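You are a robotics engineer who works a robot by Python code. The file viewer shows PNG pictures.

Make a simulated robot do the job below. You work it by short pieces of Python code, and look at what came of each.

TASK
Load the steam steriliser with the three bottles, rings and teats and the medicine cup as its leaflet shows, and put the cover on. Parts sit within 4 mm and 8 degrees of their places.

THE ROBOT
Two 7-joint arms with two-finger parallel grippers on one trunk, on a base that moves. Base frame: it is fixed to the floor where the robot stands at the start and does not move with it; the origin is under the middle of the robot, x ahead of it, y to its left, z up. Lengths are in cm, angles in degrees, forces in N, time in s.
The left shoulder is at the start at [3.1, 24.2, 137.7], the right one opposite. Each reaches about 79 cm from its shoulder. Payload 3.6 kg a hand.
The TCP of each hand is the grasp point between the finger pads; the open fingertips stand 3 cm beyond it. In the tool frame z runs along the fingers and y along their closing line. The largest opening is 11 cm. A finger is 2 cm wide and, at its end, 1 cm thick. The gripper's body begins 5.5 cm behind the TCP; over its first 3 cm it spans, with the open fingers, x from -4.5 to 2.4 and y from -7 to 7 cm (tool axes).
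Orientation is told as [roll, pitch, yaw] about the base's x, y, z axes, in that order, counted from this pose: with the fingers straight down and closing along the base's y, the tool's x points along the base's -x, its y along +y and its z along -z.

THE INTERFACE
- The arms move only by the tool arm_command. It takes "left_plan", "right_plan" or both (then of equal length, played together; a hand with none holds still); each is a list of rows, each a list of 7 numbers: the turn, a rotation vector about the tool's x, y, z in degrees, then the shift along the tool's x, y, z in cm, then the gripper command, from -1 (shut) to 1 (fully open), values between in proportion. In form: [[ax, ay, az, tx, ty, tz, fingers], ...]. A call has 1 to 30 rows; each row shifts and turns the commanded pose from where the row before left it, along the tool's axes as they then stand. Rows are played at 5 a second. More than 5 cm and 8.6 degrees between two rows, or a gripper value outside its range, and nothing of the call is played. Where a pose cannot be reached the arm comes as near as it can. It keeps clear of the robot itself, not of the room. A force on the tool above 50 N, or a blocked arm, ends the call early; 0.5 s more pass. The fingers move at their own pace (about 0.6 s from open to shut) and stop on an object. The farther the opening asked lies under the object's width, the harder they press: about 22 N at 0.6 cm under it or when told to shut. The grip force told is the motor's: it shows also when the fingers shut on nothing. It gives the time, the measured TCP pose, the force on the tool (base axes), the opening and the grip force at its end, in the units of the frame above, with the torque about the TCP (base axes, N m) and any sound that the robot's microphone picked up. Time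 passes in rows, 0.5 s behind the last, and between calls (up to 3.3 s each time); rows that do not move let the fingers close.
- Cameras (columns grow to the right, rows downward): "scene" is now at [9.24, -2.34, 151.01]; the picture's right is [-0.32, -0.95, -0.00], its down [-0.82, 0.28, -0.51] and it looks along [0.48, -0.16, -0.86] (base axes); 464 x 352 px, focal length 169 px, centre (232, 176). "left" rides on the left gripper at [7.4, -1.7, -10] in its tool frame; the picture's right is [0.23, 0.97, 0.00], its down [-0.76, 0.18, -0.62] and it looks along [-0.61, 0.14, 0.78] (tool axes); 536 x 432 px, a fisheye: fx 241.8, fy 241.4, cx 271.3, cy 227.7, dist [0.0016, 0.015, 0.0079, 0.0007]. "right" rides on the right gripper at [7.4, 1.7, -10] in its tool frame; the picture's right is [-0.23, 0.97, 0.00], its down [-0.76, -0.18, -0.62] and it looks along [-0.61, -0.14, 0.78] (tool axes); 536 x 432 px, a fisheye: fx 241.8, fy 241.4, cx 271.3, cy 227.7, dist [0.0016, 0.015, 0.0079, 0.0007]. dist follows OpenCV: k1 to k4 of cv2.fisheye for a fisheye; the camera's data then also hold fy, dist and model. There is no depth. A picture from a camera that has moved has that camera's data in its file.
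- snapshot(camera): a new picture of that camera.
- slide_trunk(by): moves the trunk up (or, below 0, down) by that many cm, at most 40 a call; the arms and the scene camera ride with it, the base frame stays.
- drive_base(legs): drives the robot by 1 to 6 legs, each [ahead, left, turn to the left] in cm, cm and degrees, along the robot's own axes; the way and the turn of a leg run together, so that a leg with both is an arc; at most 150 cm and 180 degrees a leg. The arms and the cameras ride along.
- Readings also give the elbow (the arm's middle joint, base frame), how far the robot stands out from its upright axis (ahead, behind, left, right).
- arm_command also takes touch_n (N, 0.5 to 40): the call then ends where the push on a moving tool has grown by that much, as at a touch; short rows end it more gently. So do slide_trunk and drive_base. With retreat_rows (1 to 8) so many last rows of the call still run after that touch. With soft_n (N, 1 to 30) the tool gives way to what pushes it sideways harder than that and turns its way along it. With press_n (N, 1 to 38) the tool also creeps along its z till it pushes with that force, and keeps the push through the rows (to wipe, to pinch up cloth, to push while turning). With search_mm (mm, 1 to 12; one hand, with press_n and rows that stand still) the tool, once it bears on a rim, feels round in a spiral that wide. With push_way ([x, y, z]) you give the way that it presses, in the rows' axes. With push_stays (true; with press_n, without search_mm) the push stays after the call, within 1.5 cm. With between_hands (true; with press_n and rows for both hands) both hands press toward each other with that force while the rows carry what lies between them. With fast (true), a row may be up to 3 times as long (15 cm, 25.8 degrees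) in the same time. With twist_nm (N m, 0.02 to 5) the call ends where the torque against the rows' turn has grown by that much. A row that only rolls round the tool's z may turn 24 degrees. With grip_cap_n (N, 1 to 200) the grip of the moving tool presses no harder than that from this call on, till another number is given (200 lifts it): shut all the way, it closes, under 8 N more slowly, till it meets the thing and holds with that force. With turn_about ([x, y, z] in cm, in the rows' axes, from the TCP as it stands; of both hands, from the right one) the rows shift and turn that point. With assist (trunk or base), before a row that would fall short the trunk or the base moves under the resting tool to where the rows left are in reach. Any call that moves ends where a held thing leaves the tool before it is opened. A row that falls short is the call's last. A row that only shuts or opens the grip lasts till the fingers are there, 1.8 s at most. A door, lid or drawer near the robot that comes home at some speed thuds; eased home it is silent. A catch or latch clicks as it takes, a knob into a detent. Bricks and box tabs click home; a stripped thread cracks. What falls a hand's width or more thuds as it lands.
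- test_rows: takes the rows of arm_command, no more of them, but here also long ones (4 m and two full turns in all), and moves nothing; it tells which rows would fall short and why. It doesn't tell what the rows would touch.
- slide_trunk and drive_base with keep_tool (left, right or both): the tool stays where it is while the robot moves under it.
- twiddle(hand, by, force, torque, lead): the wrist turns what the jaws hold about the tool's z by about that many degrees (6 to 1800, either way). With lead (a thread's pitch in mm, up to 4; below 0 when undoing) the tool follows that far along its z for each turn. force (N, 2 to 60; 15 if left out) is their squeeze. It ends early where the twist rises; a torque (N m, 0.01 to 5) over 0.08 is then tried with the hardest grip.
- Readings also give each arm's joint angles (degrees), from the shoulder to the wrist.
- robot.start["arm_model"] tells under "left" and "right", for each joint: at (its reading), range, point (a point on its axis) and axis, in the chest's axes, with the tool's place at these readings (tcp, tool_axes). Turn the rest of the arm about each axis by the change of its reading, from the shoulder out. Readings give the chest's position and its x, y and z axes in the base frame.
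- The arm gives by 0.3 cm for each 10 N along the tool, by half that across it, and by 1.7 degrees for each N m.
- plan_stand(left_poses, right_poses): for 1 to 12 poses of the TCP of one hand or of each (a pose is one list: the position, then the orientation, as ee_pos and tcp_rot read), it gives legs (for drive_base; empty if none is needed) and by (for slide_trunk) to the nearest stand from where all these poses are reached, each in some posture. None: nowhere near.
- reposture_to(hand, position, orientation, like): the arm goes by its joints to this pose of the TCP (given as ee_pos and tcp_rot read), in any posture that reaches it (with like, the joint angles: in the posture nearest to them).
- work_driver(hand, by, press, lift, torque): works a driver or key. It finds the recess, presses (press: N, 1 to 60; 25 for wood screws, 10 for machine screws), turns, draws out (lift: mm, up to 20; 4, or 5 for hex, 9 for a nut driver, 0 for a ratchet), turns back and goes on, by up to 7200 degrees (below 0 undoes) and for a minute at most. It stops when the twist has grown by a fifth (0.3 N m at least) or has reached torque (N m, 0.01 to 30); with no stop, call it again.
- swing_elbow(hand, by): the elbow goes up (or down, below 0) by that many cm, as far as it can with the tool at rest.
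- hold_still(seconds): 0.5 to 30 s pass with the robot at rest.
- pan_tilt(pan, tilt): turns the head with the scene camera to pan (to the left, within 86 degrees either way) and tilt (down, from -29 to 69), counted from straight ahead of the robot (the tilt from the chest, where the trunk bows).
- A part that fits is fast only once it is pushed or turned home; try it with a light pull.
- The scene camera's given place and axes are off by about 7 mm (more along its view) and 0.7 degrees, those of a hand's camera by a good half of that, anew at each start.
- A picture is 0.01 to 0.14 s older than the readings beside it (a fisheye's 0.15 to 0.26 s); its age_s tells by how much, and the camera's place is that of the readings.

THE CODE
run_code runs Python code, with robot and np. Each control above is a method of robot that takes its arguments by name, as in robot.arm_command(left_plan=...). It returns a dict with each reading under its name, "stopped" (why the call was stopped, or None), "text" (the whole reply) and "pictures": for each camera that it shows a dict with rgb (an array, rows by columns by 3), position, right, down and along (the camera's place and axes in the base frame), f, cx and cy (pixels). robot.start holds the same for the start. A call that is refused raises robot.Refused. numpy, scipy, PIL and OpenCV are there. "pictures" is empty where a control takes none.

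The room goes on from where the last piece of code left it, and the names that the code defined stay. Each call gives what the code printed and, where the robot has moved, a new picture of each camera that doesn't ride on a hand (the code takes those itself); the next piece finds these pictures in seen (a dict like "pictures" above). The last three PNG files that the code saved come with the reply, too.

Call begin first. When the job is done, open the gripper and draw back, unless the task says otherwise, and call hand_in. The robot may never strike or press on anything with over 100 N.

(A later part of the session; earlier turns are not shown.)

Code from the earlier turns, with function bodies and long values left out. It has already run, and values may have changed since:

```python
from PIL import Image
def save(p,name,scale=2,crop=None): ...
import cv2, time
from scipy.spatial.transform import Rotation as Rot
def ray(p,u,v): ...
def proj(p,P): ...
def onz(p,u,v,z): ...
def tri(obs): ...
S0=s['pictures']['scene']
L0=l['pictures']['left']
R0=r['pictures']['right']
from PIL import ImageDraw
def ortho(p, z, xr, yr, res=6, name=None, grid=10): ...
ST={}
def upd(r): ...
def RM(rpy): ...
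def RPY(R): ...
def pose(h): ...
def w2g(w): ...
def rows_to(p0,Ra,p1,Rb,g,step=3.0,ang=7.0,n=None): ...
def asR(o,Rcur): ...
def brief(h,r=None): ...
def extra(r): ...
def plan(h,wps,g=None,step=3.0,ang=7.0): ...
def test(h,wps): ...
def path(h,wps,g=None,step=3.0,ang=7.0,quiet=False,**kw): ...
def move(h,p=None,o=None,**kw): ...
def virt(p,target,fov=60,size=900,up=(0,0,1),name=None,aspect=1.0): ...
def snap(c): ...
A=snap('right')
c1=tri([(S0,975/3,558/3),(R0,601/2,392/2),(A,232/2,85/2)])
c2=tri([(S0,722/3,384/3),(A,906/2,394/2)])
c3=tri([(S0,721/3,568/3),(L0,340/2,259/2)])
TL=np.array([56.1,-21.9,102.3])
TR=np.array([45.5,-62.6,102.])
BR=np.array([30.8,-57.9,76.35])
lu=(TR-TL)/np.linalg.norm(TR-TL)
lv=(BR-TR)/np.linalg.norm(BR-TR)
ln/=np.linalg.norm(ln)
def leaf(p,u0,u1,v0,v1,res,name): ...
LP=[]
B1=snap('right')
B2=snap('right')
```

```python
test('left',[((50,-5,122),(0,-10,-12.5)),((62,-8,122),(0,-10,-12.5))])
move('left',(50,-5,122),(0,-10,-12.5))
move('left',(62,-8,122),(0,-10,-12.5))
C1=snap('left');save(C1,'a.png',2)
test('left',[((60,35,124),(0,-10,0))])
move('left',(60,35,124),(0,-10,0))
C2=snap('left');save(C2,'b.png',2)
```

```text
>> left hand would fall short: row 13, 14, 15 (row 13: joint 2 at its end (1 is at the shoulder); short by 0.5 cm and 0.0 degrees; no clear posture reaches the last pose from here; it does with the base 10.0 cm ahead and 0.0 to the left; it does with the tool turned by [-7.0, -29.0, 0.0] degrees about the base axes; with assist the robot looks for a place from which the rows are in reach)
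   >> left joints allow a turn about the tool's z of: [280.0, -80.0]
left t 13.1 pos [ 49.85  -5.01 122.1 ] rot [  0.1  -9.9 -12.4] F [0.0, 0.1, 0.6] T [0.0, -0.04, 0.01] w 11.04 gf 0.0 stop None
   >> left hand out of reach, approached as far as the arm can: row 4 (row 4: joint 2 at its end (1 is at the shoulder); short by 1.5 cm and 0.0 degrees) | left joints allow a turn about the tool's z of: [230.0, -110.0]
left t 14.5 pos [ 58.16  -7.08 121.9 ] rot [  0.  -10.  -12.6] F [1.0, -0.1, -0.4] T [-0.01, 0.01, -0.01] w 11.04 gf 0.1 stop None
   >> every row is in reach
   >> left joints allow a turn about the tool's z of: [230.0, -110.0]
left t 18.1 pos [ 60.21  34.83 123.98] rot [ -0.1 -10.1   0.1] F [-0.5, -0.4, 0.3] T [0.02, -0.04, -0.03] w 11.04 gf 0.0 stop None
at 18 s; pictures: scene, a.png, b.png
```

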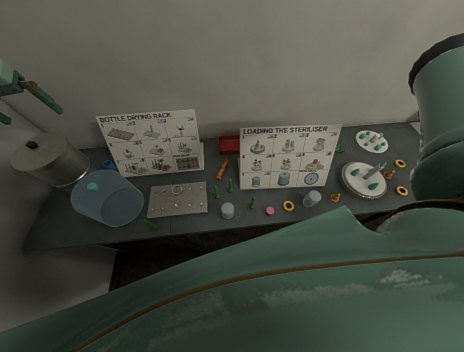

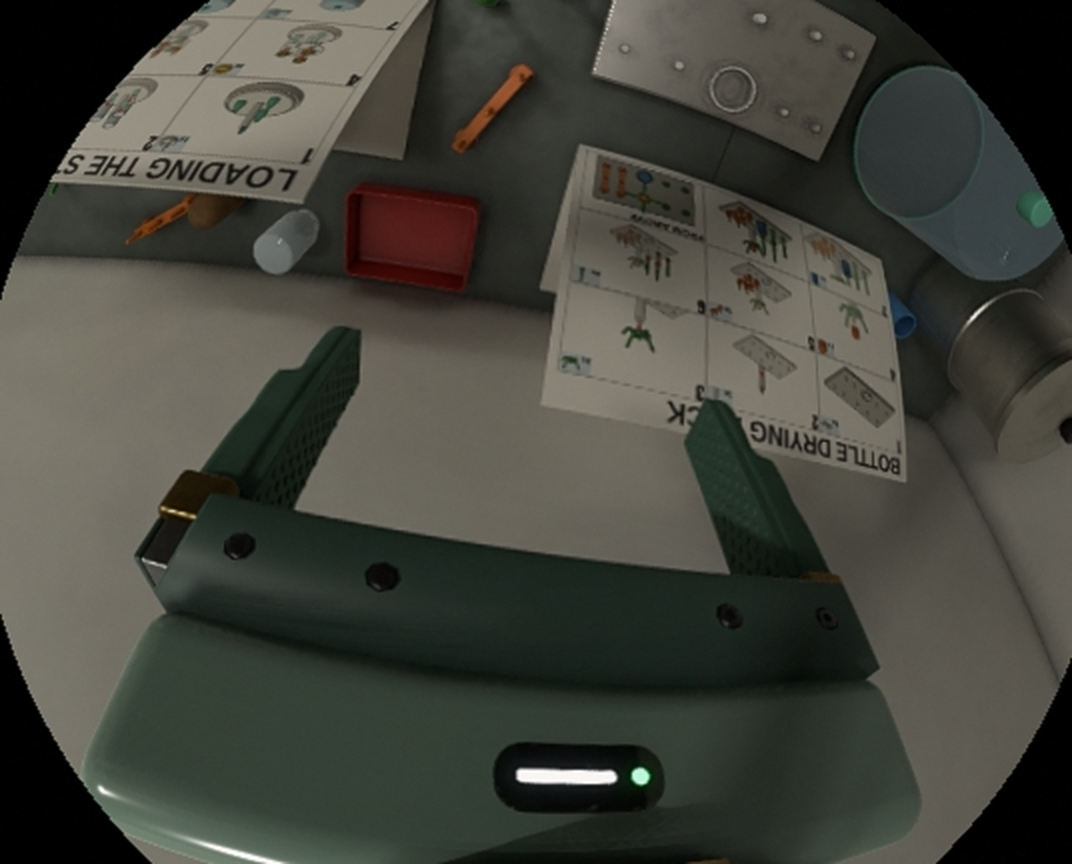

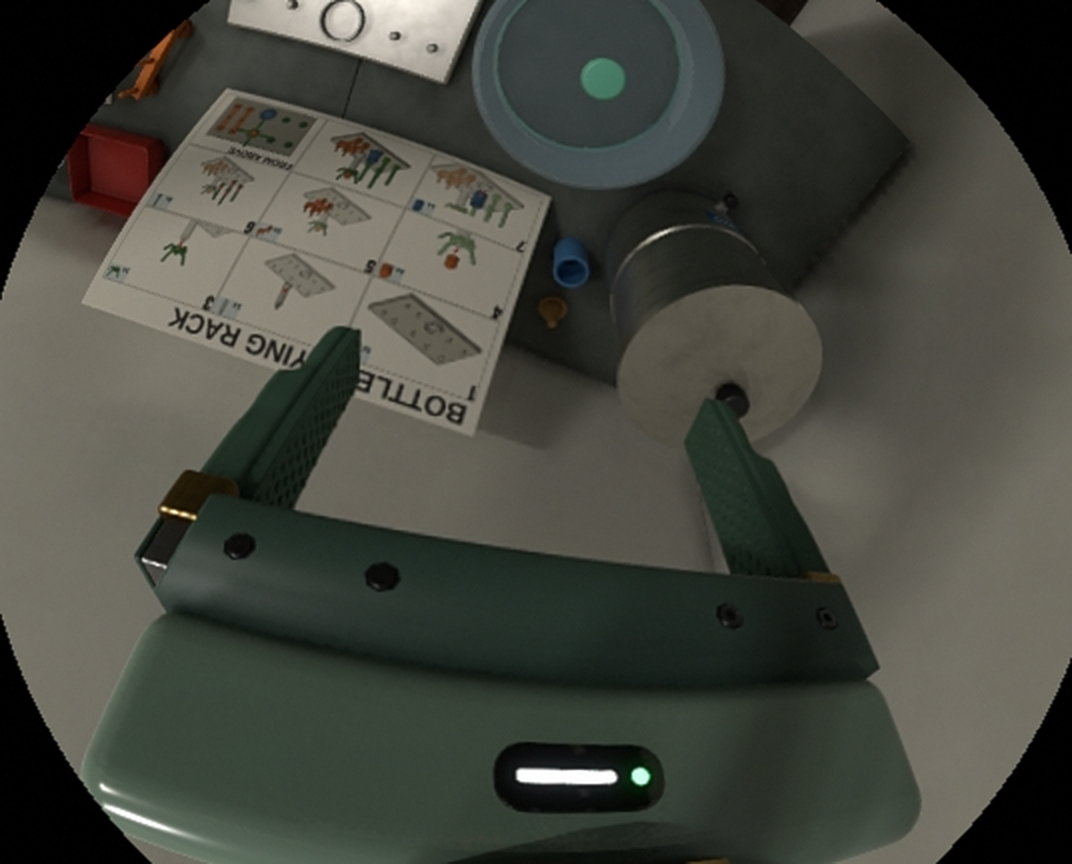

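```python
S1=snap('scene')
ortho(C1,76,(40,95),(-70,70),9,'a.png')
ortho(C2,76,(35,100),(-20,80),12,'b.png')
save(S1,'c.png',5,crop=(0,90,260,260))
print('knob',tri([(C1,1036/2,209/2),(C2,603/2,78/2),(L0,862/2,557/2)]))
print('urn knob',tri([(C2,733/2,400/2),(S1,32,145)]))
print('leaf2 TL',tri([(C1,905/2,481/2),(C2,474/2,435/2)]))
print('leaf2 TR',tri([(C1,542/2,404/2),(C2,82/2,301/2)]))
print('leaf2 BR',tri([(C1,580/2,145/2),(C2,227/2,89/2)]))
print('leaf2 BL',tri([(C1,881/2,259/2),(C2,551/2,198/2)]))
print('leaf1 TL',tri([(C1,305/2,202/2),(A,906/2,394/2)]))
```

```text
knob (array([52.93, 36.44, 95.18]), [0.25, 0.13, 0.17])
urn knob (array([ 71.85,  53.15, 103.64]), [0.34, 0.34])
leaf2 TL (array([ 83.98,  33.01, 101.65]), [0.07, 0.07])
leaf2 TR (array([ 74.24,  -7.8 , 102.75]), [0.03, 0.03])
leaf2 BR (array([59.89, -4.89, 76.89]), [0.09, 0.09])
leaf2 BL (array([69.1 , 36.02, 75.91]), [0.02, 0.02])
leaf1 TL (array([ 56.93, -22.04, 102.8 ]), [0.52, 0.52])
at 18 s; pictures: a.png, b.png, c.png
```

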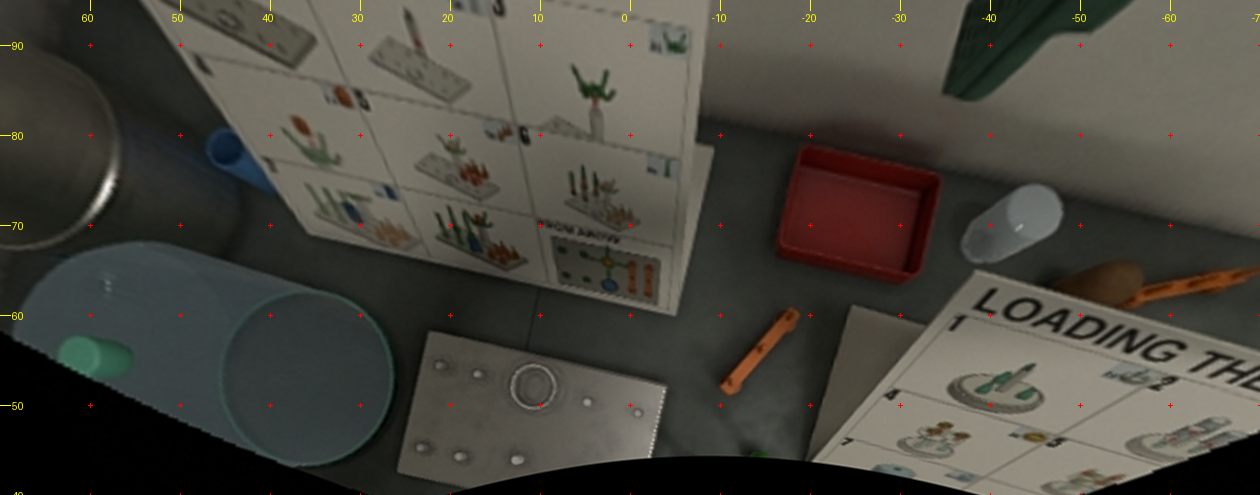

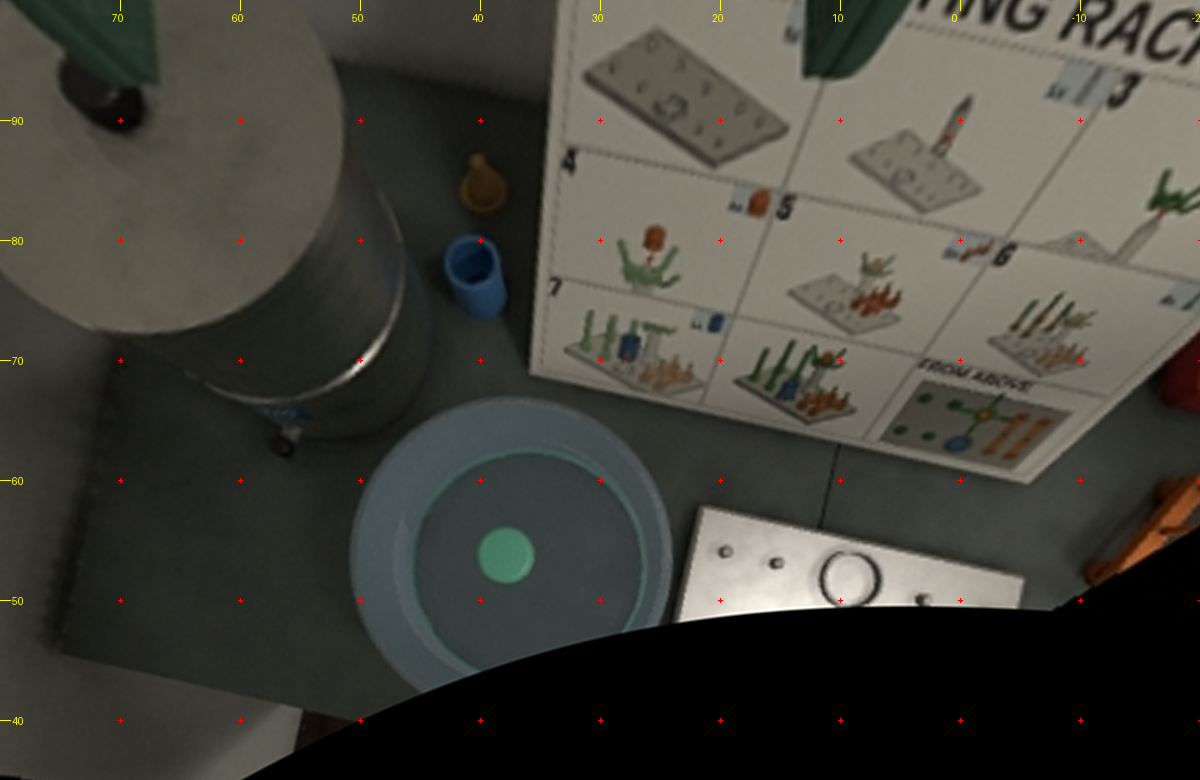

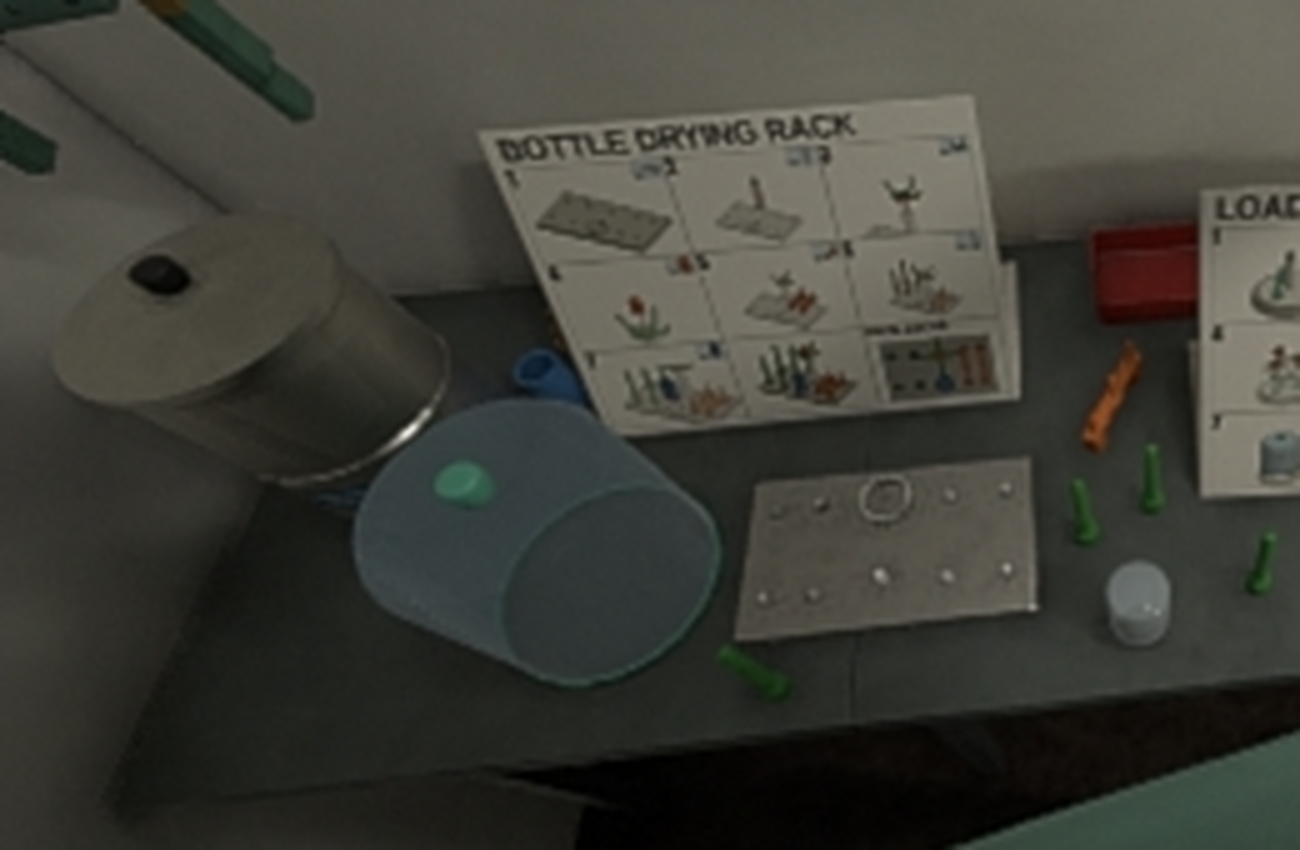

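```python
TH=-12.5
ea=np.array([np.cos(np.radians(TH)),np.sin(np.radians(TH)),0]);eb=np.array([-ea[1],ea[0],0]);ez=np.array([0,0,1.])
def W(a,b,z): return a*ea+b*eb+z*ez
def Cf(P): P=np.asarray(P,float);return np.stack([P@ea,P@eb,P[...,2]],-1)
def RC(r,p,y): return Rot.from_euler('z',TH,degrees=True).as_matrix()@RM((r,p,y))
def base():
    x,y,h=ST['robot x, y, heading'];c=Cf([x,y,0]);return c[0],c[1],h-TH
def drive_to(a,b,hd=0,**kw):
    x,y,h=ST['robot x, y, heading'];d=W(a,b,0)-np.array([x,y,0]);hr=np.radians(h)
    leg=[float(d[0]*np.cos(hr)+d[1]*np.sin(hr)),float(-d[0]*np.sin(hr)+d[1]*np.cos(hr)),float(TH+hd-h)]
    r=upd(robot.drive_base(legs=[leg],**kw));extra(r);print('base',np.array(base()),'stop',r['stopped'],'out',ST['stands out']);return r
def state():
    for h in('left','right'):
        print(h,'C',Cf(ST[h+'_ee_pos']),'rot',np.array(ST[h+'_tcp_rot'])-[0,0,TH],'elbow',Cf(ST[h+'_elbow']),'q',ST[h+'_joint angles'],'w',ST[h+'_width'])
    print('base',np.array(base()),'chest',Cf(ST['chest position']),'trunk',ST['trunk travel left (down, up)'],'out',ST['stands out'])
move('left',(32,26,120),(0,0,0))
move('right',(32,-42,120),(0,0,0))
state()
r=upd(robot.drive_base(legs=[[-8,0,0]]));extra(r)
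r=upd(robot.drive_base(legs=[[0,0,TH]]));extra(r)
state()
drive_to(-6,-42)
r=upd(robot.pan_tilt(pan=0,tilt=55))
state()
```

```text
>> left joints allow a turn about the tool's z of: [310.0, -60.0]
left t 20.4 pos [ 31.68  26.12 120.06] rot [ 0.2 -0.3  0. ] F [-0.4, 0.8, -0.2] T [0.0, 0.02, 0.0] w 11.04 gf 0.1 stop None
   >> right joints allow a turn about the tool's z of: [110.0, -290.0]
right t 24.2 pos [ 31.9  -41.9  119.86] rot [-0.1  0.1  0.2] F [-0.4, 0.4, -1.1] T [-0.02, -0.01, -0.01] w 11.0 gf 0.0 stop None
left C [ 25.32  32.52 120.  ] rot [ 0.  -0.1 12.5] elbow [  6.82  53.8  132.02] q [66.1, 63.3, -57.9, 134.3, 135.8, -131.4, 115.4] w 11.04
right C [ 40.21 -34.   119.86] rot [-0.1  0.1 12.7] elbow [ 33.5   -7.11 147.96] q [113.7, -23.2, 109.5, 123.0, 53.9, 83.6, 61.6] w 11.0
base [ 0.14 -0.06 12.5 ] chest [  1.01   0.26 137.85] trunk [-49.2, 27.1] out [38.8, 27.0, 57.9, 49.0]
left C [ 24.11  24.51 119.87] rot [ 0.  -0.1 -0.1] elbow [ 10.96  48.8  132.12] q [66.1, 63.3, -57.9, 134.2, 135.8, -131.4, 115.4] w 11.04
right C [ 23.98 -43.64 119.95] rot [-0.2  0.1 -0.1] elbow [ 23.33 -16.09 147.82] q [113.7, -23.2, 109.5, 122.9, 53.9, 83.7, 61.6] w 11.0
base [-7.53 -1.72 -0.4 ] chest [ -6.67  -1.67 137.82] trunk [-49.1, 27.2] out [38.8, 31.3, 58.0, 48.9]
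base [ -5.51 -42.07   0.3 ] stop None out [38.8, 31.0, 57.8, 49.0]
left C [ 25.84 -15.88 119.95] rot [ 0.1 -0.2  0.3] elbow [ 12.47   8.65 132.14] q [66.1, 63.3, -57.9, 134.3, 135.8, -131.4, 115.4] w 11.04
right C [ 26.12 -84.11 119.94] rot [-0.2  0.1  0.3] elbow [ 25.22 -56.84 147.82] q [113.7, -23.2, 109.5, 122.9, 53.8, 83.7, 61.6] w 11.0
base [ -5.51 -42.04   0.3 ] chest [ -4.8  -42.35 137.88] trunk [-49.1, 27.2] out [38.8, 31.0, 57.9, 49.0]
at 31 s; pictures: scene
```

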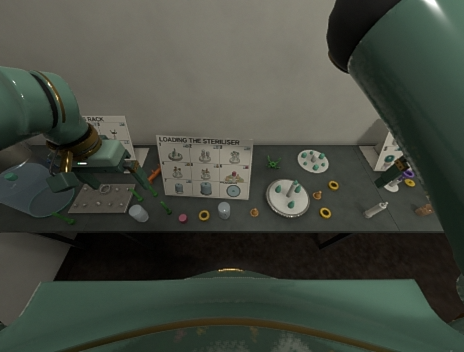

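```python
from scipy.optimize import least_squares
AM=robot.start['arm_model']
def chest():
    return np.array(ST['chest position'],float),np.array(ST['chest axes'],float).T
def fk(h,q,ch=None):
    m=AM[h];cp,cR=chest() if ch is None else ch
    R=np.eye(3);t=np.zeros(3);pts=[]
    for i in range(7):
        p=np.array(m['point'][i]);ax=np.array(m['axis'][i]);ax=ax/np.linalg.norm(ax)
        pts.append(R@p+t)
        Ri=Rot.from_rotvec(ax*np.radians(q[i]-m['at'][i])).as_matrix()
        t=t+R@(p-Ri@p);R=R@Ri
    tcp=R@np.array(m['tcp'])+t;Rt=R@np.array(m['tool_axes']).T
    return cR@tcp+cp,cR@Rt,np.array(pts)@cR.T+cp
for h in('left','right'):
    p,R,pts=fk(h,ST[h+'_joint angles']);print(p,ST[h+'_ee_pos'],RPY(R),pts[3],ST[h+'_elbow'])
    print(np.linalg.norm(np.diff(pts,axis=0),axis=1))
def ik_all(h,P,R,ch=None,n=40,seed=0):
    rg=np.array(AM[h]['range']);rs=np.random.RandomState(seed);out=[]
    def f(q):
        p,Rr,_=fk(h,q,ch);return np.r_[p-P,20*Rot.from_matrix(R.T@Rr).as_rotvec()]
    for k in range(n):
        q0=rg[:,0]+(rg[:,1]-rg[:,0])*rs.uniform(.1,.9,7)
        s=least_squares(f,q0,bounds=(rg[:,0]+1,rg[:,1]-1),max_nfev=60,x_scale=30)
        if s.cost<1e-2: out.append(s.x)
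    return out
def margin(h,q):
    rg=np.array(AM[h]['range']);return np.minimum(q-rg[:,0],rg[:,1]-q).min()
sol=ik_all('right',W(43,-69,100),RC(0,0,0))
for q in sorted(sol,key=lambda q:q[1]): print(np.round(q),Cf(fk('right',q)[2][3]),round(margin('right',q)))
print(Cf(fk('right',ST['right_joint angles'])[2]))
```

```text
[ 21.66 -21.13 120.14] [21.79, -21.1, 119.95] [  0.12  -0.09 -12.32] [ 13.83   5.83 132.2 ] [14.05, 5.75, 132.14]
[ 6.8   9.36 22.03  9.66 19.58  5.5 ]
[  7.26 -87.82 120.14] [7.3, -87.77, 119.94] [ -0.16   0.12 -12.15] [ 12.33 -60.7  148.06] [12.32, -60.95, 147.82]
[ 6.8   9.36 22.03  9.67 19.59  5.5 ]
[ 99. -22. 143.  81.  56.  50. 121.] [ 26.86 -56.34 139.43] 1
[ 99. -22. 143.  81.  56.  50. 121.] [ 26.88 -56.4  139.48] 1
[  39.  -22.   36.   81.    7. -126.   15.] [ 17.07 -56.54 115.71] 1
[  39.  -21.   35.   81.    9. -127.   16.] [ 16.98 -56.78 115.52] 2
[100. -20. 146.  81.  54.  48. 123.] [ 27.04 -56.98 139.95] 1
[ 100.  -20.  146.   81. -102.  -48.  -32.] [ 27.05 -57.   139.97] 1
[ 35. -16.  26.  81. 104. 133. 108.] [ 16.21 -59.25 113.97] 7
[  34.  -12.   20.   81.   31. -137.   33.] [ 15.75 -61.17 113.13] 11
[  31.   -1.    6.   81.   51. -141.   49.] [ 15.04 -66.14 112.05] 22
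[  33.   17.  -17.   81.   74. -135.   64.] [ 15.15 -74.66 113.46] 29
[  39.   29.  -36.   81.   84. -122.   68.] [ 16.15 -79.86 116.74] 42
[  99.   29. -143.   81.  123.  -51.   53.] [ 25.44 -80.11 139.17] 4
[  96.   33. -135.   81.  -92.   56. -153.] [ 24.76 -81.5  137.69] 12
[  45.   35.  -49.   81.   89. -113.   69.] [ 17.28 -82.28 119.65] 51
[  90.   37. -124.   81.  112.  -64.   61.] [ 23.7  -83.11 135.33] 23
[  50.   38.  -58.   81.   92. -106.   69.] [ 17.93 -83.47 121.54] 58
[  56.   40.  -68.   81.   95. -100.   68.] [ 18.82 -84.23 123.65] 63
[  63.   41.  -79.   80. -138.   93. -169.] [ 19.79 -84.71 125.93] 3
[  76.   41. -101.   81.  104.  -80.   65.] [ 21.64 -84.76 130.55] 46
[  76.   41. -100.   81.  104.  -80.   65.] [ 21.55 -84.8  130.34] 47
[  65.   41.  -82.   81. -135.   91. -167.] [ 20.03 -84.87 126.66] 5
[ 65.  41. -83.  81.  99. -91.  67.] [ 20.08 -84.88 126.79] 63
[  69.   42.  -89.   80. -130.   87. -164.] [ 20.66 -84.9  128.09] 8
[ 73.  42. -95.  81. 102. -83.  66.] [ 21.13 -84.91 129.35] 52
[ 67.  42. -86.  81. 100. -89.  67.] [ 20.36 -84.93 127.47] 61
[[ -2.77 -59.68 137.85]
 [ -2.74 -66.48 137.85]
 [  5.22 -62.76 141.07]
 [ 25.18 -56.59 148.06]
 [ 27.41 -65.67 145.59]
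 [ 26.14 -84.12 139.14]
 [ 26.13 -84.13 133.64]]
at 31 s; pictures: none, as the robot has not moved
```

```python
P=W(38,-69,120);sol=ik_all('right',P,RC(0,0,0),n=30)
sol=[q for q in sol if q[2]<0 and q[4]>0 and q[5]<0]
q=max(sol,key=lambda q:margin('right',q));print(np.round(q))
r=upd(robot.reposture_to(hand='right',position=P.tolist(),orientation=[0,0,TH],like=q.tolist()));extra(r);state()
move('right',W(43,-69,104),RC(0,0,0))
D1=snap('right');save(D1,'a.png',2);state()
```

```text
[  92.   54.  -88.  106.  127. -113.   89.]
Traceback (most recent call last):
  File "code14", line 4, in <module>
    r=upd(robot.reposture_to(hand='right',position=P.tolist(),orientation=[0,0,TH],like=q.tolist()));extra(r);state()
          ~~~~~~~~~~~~~~~~~~^^^^^^^^^^^^^^^^^^^^^^^^^^^^^^^^^^^^^^^^^^^^^^^^^^^^^^^^^^^^^^^^^^^^^^^
Refused: it found no way there; nothing moved
at 31 s; pictures: scene
```

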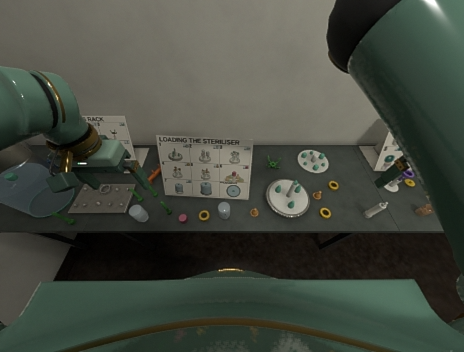

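```python
q0=np.array(ST['right_joint angles'])
qs=[q0,np.array([95,5,70,105,65,60,60.]),np.array([75,15,30,95,80,20,65.]),np.array([70,25,-10,95,90,-25,70.]),np.array([78,40,-50,100,108,-70,80.]),np.array([92,54,-88,106,127,-113,89.])]
for a,b in zip(qs[:-1],qs[1:]):
    for t in(0.5,1):
        p,R,pts=fk('right',a+(b-a)*t);print(t,'tcp',Cf(p),'elbow',Cf(pts[3]),'wrist',Cf(pts[5]),RPY(R))
```

```text
0.5 tcp [  21.8  -101.08  126.74] elbow [ 27.76 -64.29 144.68] wrist [ 23.4  -92.9  143.81] [-25.9    2.47 -18.55]
1 tcp [  14.67 -112.92  139.57] elbow [ 28.01 -71.8  140.59] wrist [ 20.63 -98.18 149.97] [-55.99  11.9  -26.58]
0.5 tcp [  17.14 -112.93  157.72] elbow [ 27.63 -73.97 136.14] wrist [ 24.02 -95.39 155.28] [-97.98  22.43 -36.99]
1 tcp [  28.98 -102.78  170.54] elbow [ 26.52 -75.84 131.69] wrist [ 30.59 -89.9  156.67] [-144.47   26.2   -51.34]
0.5 tcp [ 37.88 -84.19 176.8 ] elbow [ 25.76 -77.51 130.95] wrist [ 33.92 -82.32 158.31] [174.34  12.06 -63.09]
1 tcp [ 46.9  -65.29 169.26] elbow [ 24.84 -79.09 129.96] wrist [ 37.7  -74.64 155.52] [136.57  -5.3  -62.61]
0.5 tcp [ 48.28 -53.4  157.  ] elbow [ 23.9 -81.9 132. ] wrist [ 38.2  -69.16 153.71] [100.61 -20.04 -48.78]
1 tcp [ 47.54 -51.79 139.96] elbow [ 22.39 -84.72 133.65] wrist [ 38.95 -66.33 148.68] [ 60.39 -21.75 -31.16]
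0.5 tcp [ 43.78 -58.28 127.9 ] elbow [ 20.58 -87.34 136.16] wrist [ 38.71 -66.32 144.35] [ 26.51 -14.58 -17.98]
1 tcp [ 38.12 -69.21 120.12] elbow [ 18.05 -89.92 138.05] wrist [ 37.98 -68.94 139.12] [ -0.82  -0.41 -12.19]
at 31 s; pictures: none, as the robot has not moved
```

```python
def goq(h,q):
    p,R,_=fk(h,q)
    r=upd(getattr(robot,'reposture_to')(hand=h,position=p.tolist(),orientation=RPY(R).tolist(),like=[float(x) for x in q]));extra(r)
    print(ST[h+'_joint angles'],Cf(ST[h+'_ee_pos']),r['stopped']);return r
for q in qs[1:]:
    r=goq('right',q)
    if r['stopped']:break
state()
```

```text
[96.3, 5.5, 69.3, 104.3, 63.7, 60.6, 59.8] [  14.62 -112.87  139.63] None
[94.6, -5.9, 57.2, 95.4, 101.6, -17.2, 36.7] [  29.04 -102.53  169.64] None
[-25.4, 139.4, 29.8, 95.5, 98.0, 68.9, 85.4] [ 46.97 -65.19 168.38] None
[97.5, 47.2, -79.6, 100.6, 115.8, -48.2, 71.2] [ 47.51 -51.69 138.94] None
[94.6, 54.1, -90.8, 106.2, 127.4, -111.1, 87.9] [ 38.11 -69.08 120.15] None
left C [ 25.84 -15.88 119.95] rot [ 0.1 -0.2  0.3] elbow [ 12.21   8.77 132.09] q [66.1, 63.2, -57.5, 134.3, 136.3, -131.9, 115.8] w 11.04
right C [ 38.11 -69.08 120.15] rot [-0.6 -0.4  0.5] elbow [ 17.89 -90.01 138.64] q [94.6, 54.1, -90.8, 106.2, 127.4, -111.1, 87.9] w 11.0
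base [ -5.51 -42.04   0.3 ] chest [ -4.76 -42.19 137.58] trunk [-49.2, 27.1] out [49.2, 31.0, 57.9, 54.3]
at 49 s; pictures: scene
```

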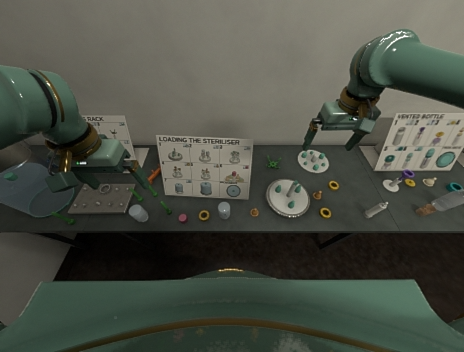

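```python
def shot(h):
    p=snap(h);p=dict(p);p['tcp'],p['R']=pose(h);p['hand']=h;return p
D=[]
for (a,b,z,r_,p_,y_) in [(43,-69,102,0,0,0),(33,-69,95,0,-25,0),(43,-60,100,0,0,-60),(43,-78,100,0,0,60)]:
    if D: move('right',np.r_[pose('right')[0][:2],102],None,quiet=True)
    path('right',[(W(a,b,102),RC(r_,p_,y_)),(W(a,b,z),None)])
    D.append(shot('right'))
for i in range(3): save(D[i],'abc'[i]+'.png',2)
```

```text
>> right joints allow a turn about the tool's z of: [100.0, -240.0]
right t 51.1 pos [ 26.96 -76.78 102.03] rot [ -0.2   0.5 -12.5] F [0.6, 0.5, -0.2] T [0.01, 0.04, -0.01] w 11.0 gf 0.1 stop None
   >> right joints allow a turn about the tool's z of: [100.0, -240.0]
   >> right joints allow a turn about the tool's z of: [150.0, -300.0]
right t 53.6 pos [ 17.38 -74.53  94.79] rot [  0.  -25.2 -12.3] F [0.2, 0.0, 0.6] T [-0.01, -0.02, -0.01] w 11.0 gf 0.1 stop None
   >> right joints allow a turn about the tool's z of: [80.0, -290.0]
   >> right joints allow a turn about the tool's z of: [30.0, -310.0]
right t 57.5 pos [ 29.22 -67.86  99.8 ] rot [ -0.1   0.  -72.6] F [-0.4, -0.2, 0.5] T [0.01, 0.02, 0.0] w 11.0 gf 0.0 stop None
   >> right joints allow a turn about the tool's z of: [30.0, -310.0]
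   >> right joints allow a turn about the tool's z of: [180.0, -160.0]
right t 62.3 pos [ 24.98 -85.62 100.2 ] rot [ 0.1 -0.2 47.6] F [-0.5, 0.3, 0.2] T [0.01, -0.02, -0.01] w 11.0 gf 0.0 stop None
at 62 s; pictures: scene, a.png, b.png, c.png
```

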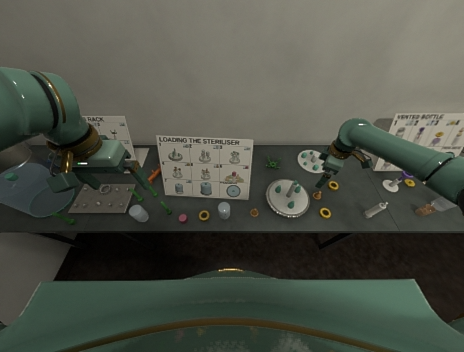

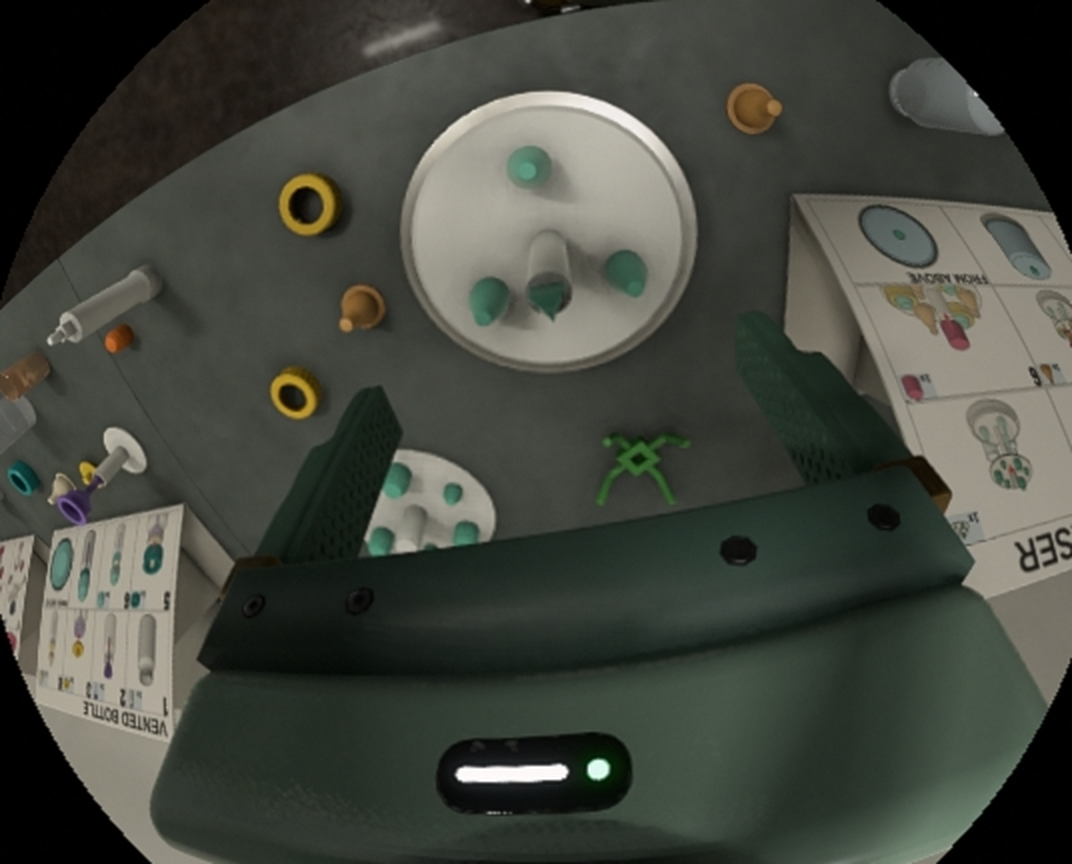

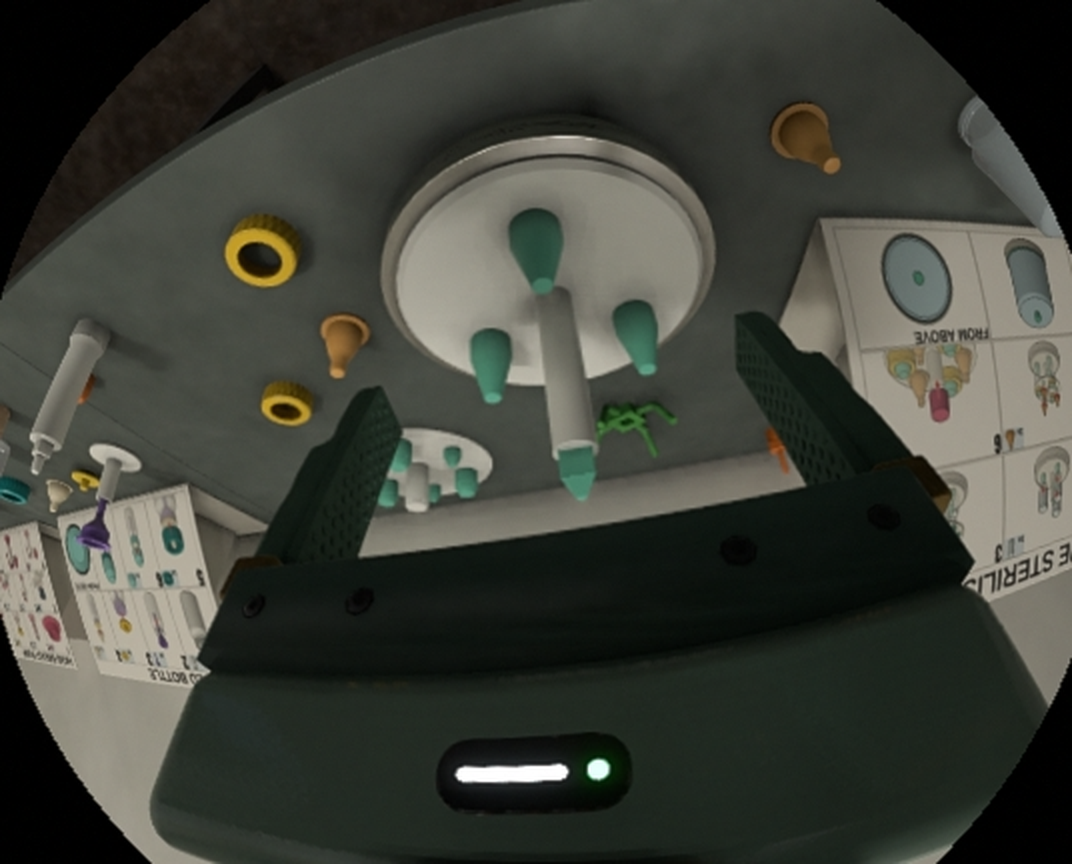

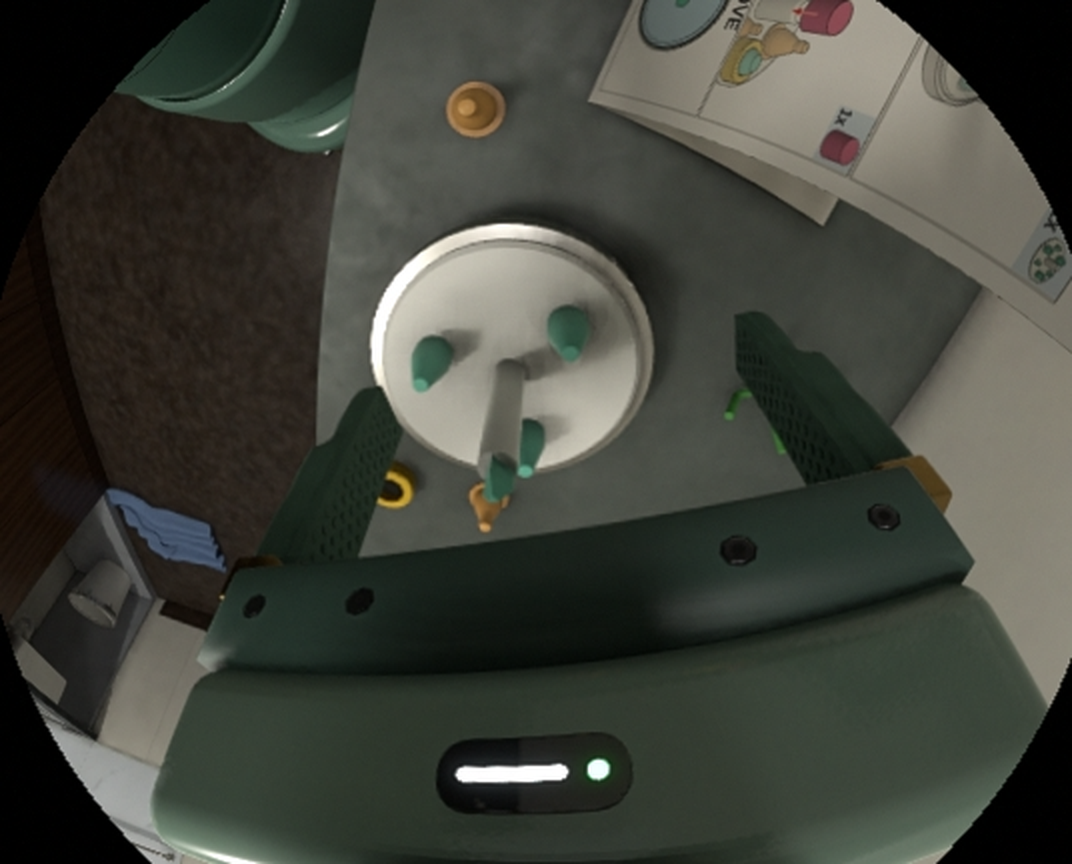

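```python
for (a,b,z,r_,p_,y_) in [(50,-76,101,0,0,120),(46,-72,101,0,20,90),(47,-69,101,0,20,0),(44,-76,101,25,0,0),(44,-66,103,-20,0,0),(45,-69,112,0,0,0)]:
    wp=[(W(a,b,max(z,103)),RC(r_,p_,y_)),(W(a,b,z),None)]
    if 'every row' not in test('right',wp)['text']: continue
    path('right',wp)
    D.append(shot('right'))
print(len(D));state()
def sheet(ims,cols,name):
    w,h=ims[0].size;rows=-(-len(ims)//cols);S=Image.new('RGB',(w*cols,h*rows))
    for i,im in enumerate(ims): S.paste(im,((i%cols)*w,(i//cols)*h))
    S.save(name)
sheet([Image.fromarray(p['rgb']) for p in D[3:]],3,'a.png')
```

```text
>> every row is in reach
   >> right joints allow a turn about the tool's z of: [250.0, -90.0]
right t 64.7 pos [ 32.33 -84.81 100.82] rot [ -0.2   0.3 107.4] F [0.4, 0.0, -0.2] T [-0.01, -0.02, 0.01] w 11.0 gf 0.0 stop None
   >> every row is in reach
   >> right joints allow a turn about the tool's z of: [180.0, -150.0]
right t 66.5 pos [ 29.5  -80.32 100.96] rot [ 0.4 20.2 77.7] F [0.7, -0.2, 0.8] T [-0.01, -0.01, -0.04] w 11.0 gf 0.1 stop None
   >> every row is in reach
   >> right joints allow a turn about the tool's z of: [120.0, -220.0]
right t 69.9 pos [ 30.86 -77.6  101.16] rot [  0.   19.9 -12.5] F [-0.2, 0.3, -0.8] T [0.01, -0.02, -0.01] w 11.0 gf 0.1 stop None
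   >> every row is in reach
   >> right joints allow a turn about the tool's z of: [150.0, -210.0]
right t 71.5 pos [ 26.6  -83.65 100.91] rot [ 25.2   0.  -12.5] F [-0.3, -0.5, 0.3] T [-0.01, 0.01, 0.01] w 11.0 gf 0.0 stop None
   >> every row is in reach
   >> right joints allow a turn about the tool's z of: [80.0, -260.0]
right t 73.5 pos [ 28.62 -73.91 102.93] rot [-19.9  -0.1 -12.4] F [0.7, 0.8, 1.1] T [-0.02, -0.02, -0.01] w 11.0 gf 0.1 stop None
   >> every row is in reach
   >> right joints allow a turn about the tool's z of: [100.0, -270.0]
right t 74.9 pos [ 28.97 -77.06 112.24] rot [ -0.2  -0.2 -12.6] F [1.5, 0.5, 0.1] T [-0.01, 0.0, -0.02] w 11.0 gf 0.0 stop None
10
left C [ 25.91 -15.91 119.98] rot [ 0.1 -0.2  0.3] elbow [ 12.42   8.67 132.09] q [65.9, 63.2, -57.5, 134.3, 136.1, -131.8, 115.7] w 11.04
right C [ 44.96 -68.96 112.24] rot [-0.2 -0.2 -0.1] elbow [ 21.57 -85.79 131.51] q [75.9, 43.4, -77.5, 85.6, 113.8, -110.2, 76.7] w 11.0
base [ -5.51 -42.04   0.3 ] chest [ -4.63 -42.26 137.64] trunk [-49.1, 27.2] out [56.0, 31.0, 57.9, 50.7]
at 75 s; pictures: scene, a.png
```

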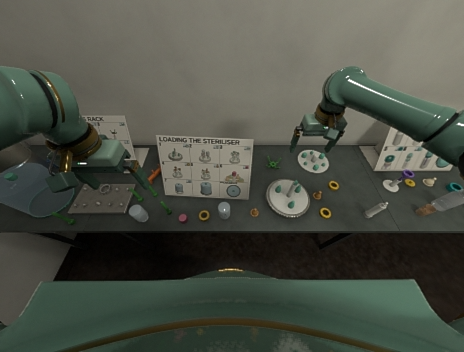

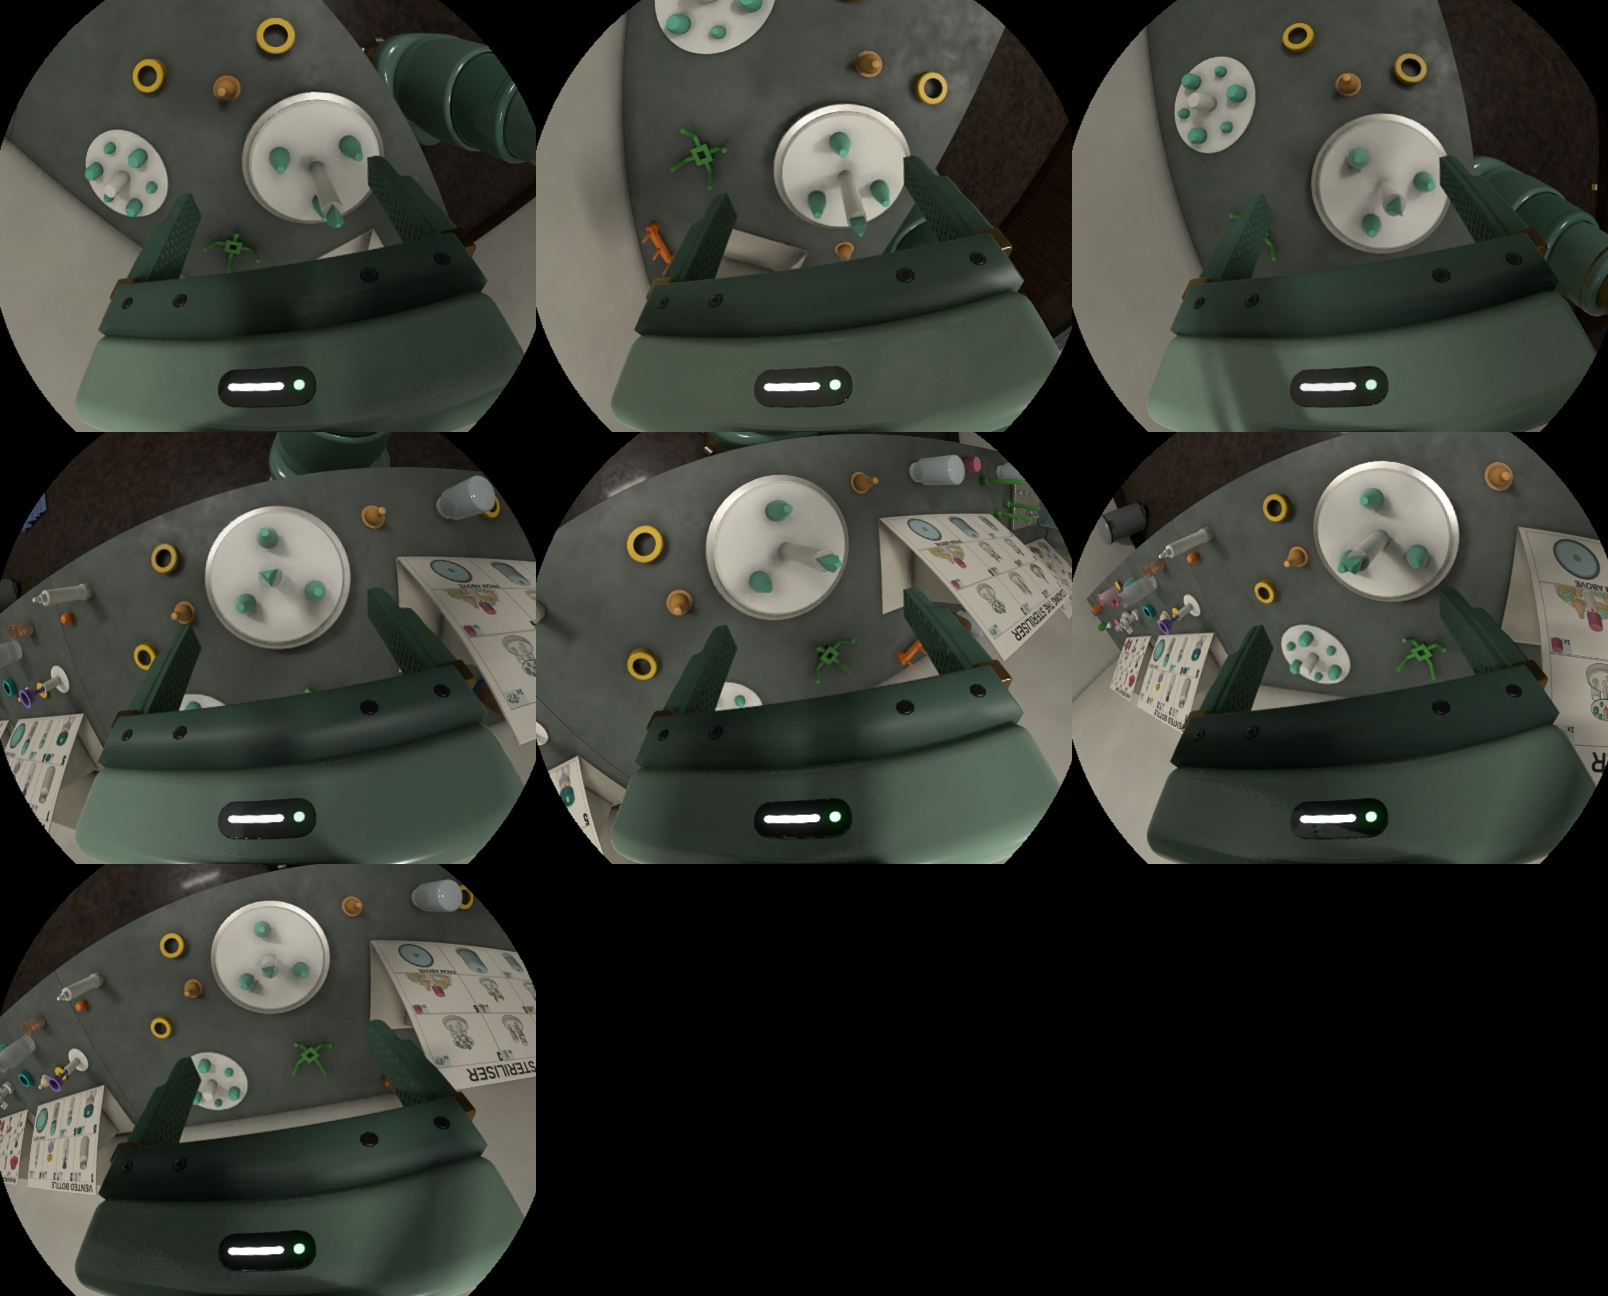

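```python
LM={}
def t3(name,pts):
    P,e=tri([(D[i],u/2,v/2) for i,(u,v) in pts.items()]);LM[name]=P;print(name,Cf(P),e)
t3('pegF',{0:(527,170),1:(543,285),2:(421,384)})
t3('pegL',{0:(636,288),1:(647,368),2:(570,352)})
t3('pegR',{0:(483,318),1:(492,397),2:(526,470)})
t3('teatL',{0:(774,107),1:(831,164),2:(466,108)})
t3('teatR',{0:(346,325),1:(338,372),2:(485,526)})
t3('post',{0:(553,318),1:(584,499)})
t3('ringA',{0:(305,204),1:(260,258)})
t3('ringB',{0:(292,395),1:(285,409)})
t3('green',{0:(639,459),1:(621,421)})
def patch(p,P,half=1.5,res=40):
    g=np.arange(-half,half,1/res)+0.5/res
    Aa,Bb=np.meshgrid(-g,-g,indexing='ij')
    Q=P+Aa[...,None]*ea+Bb[...,None]*eb
    uv=proj(p,Q).astype(np.float32)
    return cv2.remap(np.asarray(p['rgb']).astype(np.uint8),uv[...,0],uv[...,1],cv2.INTER_CUBIC)
def pim(p,P,half=1.5,res=40,circ=(),gain=1.2):
    im=Image.fromarray(np.clip(patch(p,P,half,res)*gain,0,255).astype(np.uint8));d=ImageDraw.Draw(im);c=half*res-.5
    d.line([(c-4,c),(c+4,c)],fill=(255,0,0));d.line([(c,c-4),(c,c+4)],fill=(255,0,0))
    for r_ in circ: d.ellipse([c-r_*res,c-r_*res,c+r_*res,c+r_*res],outline=(255,0,0))
    return im
sheet([pim(p,LM[k],3.5 if k[:4] in('ring','gree') else 1.75,20 if k[:4] in('ring','gree') else 40) for k in LM for p in D],10,'a.png')
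```

```text
pegF [ 37.76 -68.9   84.14] [0.18, 0.09, 0.25]
pegL [ 45.96 -64.21  84.19] [0.2, 0.1, 0.25]
pegR [ 45.93 -73.73  84.13] [0.24, 0.09, 0.27]
teatL [ 36.09 -52.4   79.61] [0.15, 0.18, 0.31]
teatR [ 45.11 -85.01  79.62] [0.2, 0.11, 0.25]
post [ 43.42 -68.84  92.57] [0.08, 0.08]
ringA [ 35.36 -85.64  76.93] [0.09, 0.09]
ringB [ 50.49 -94.69  76.96] [0.14, 0.14]
green [ 65.44 -65.31  76.41] [0.37, 0.37]
at 75 s; pictures: a.png
```

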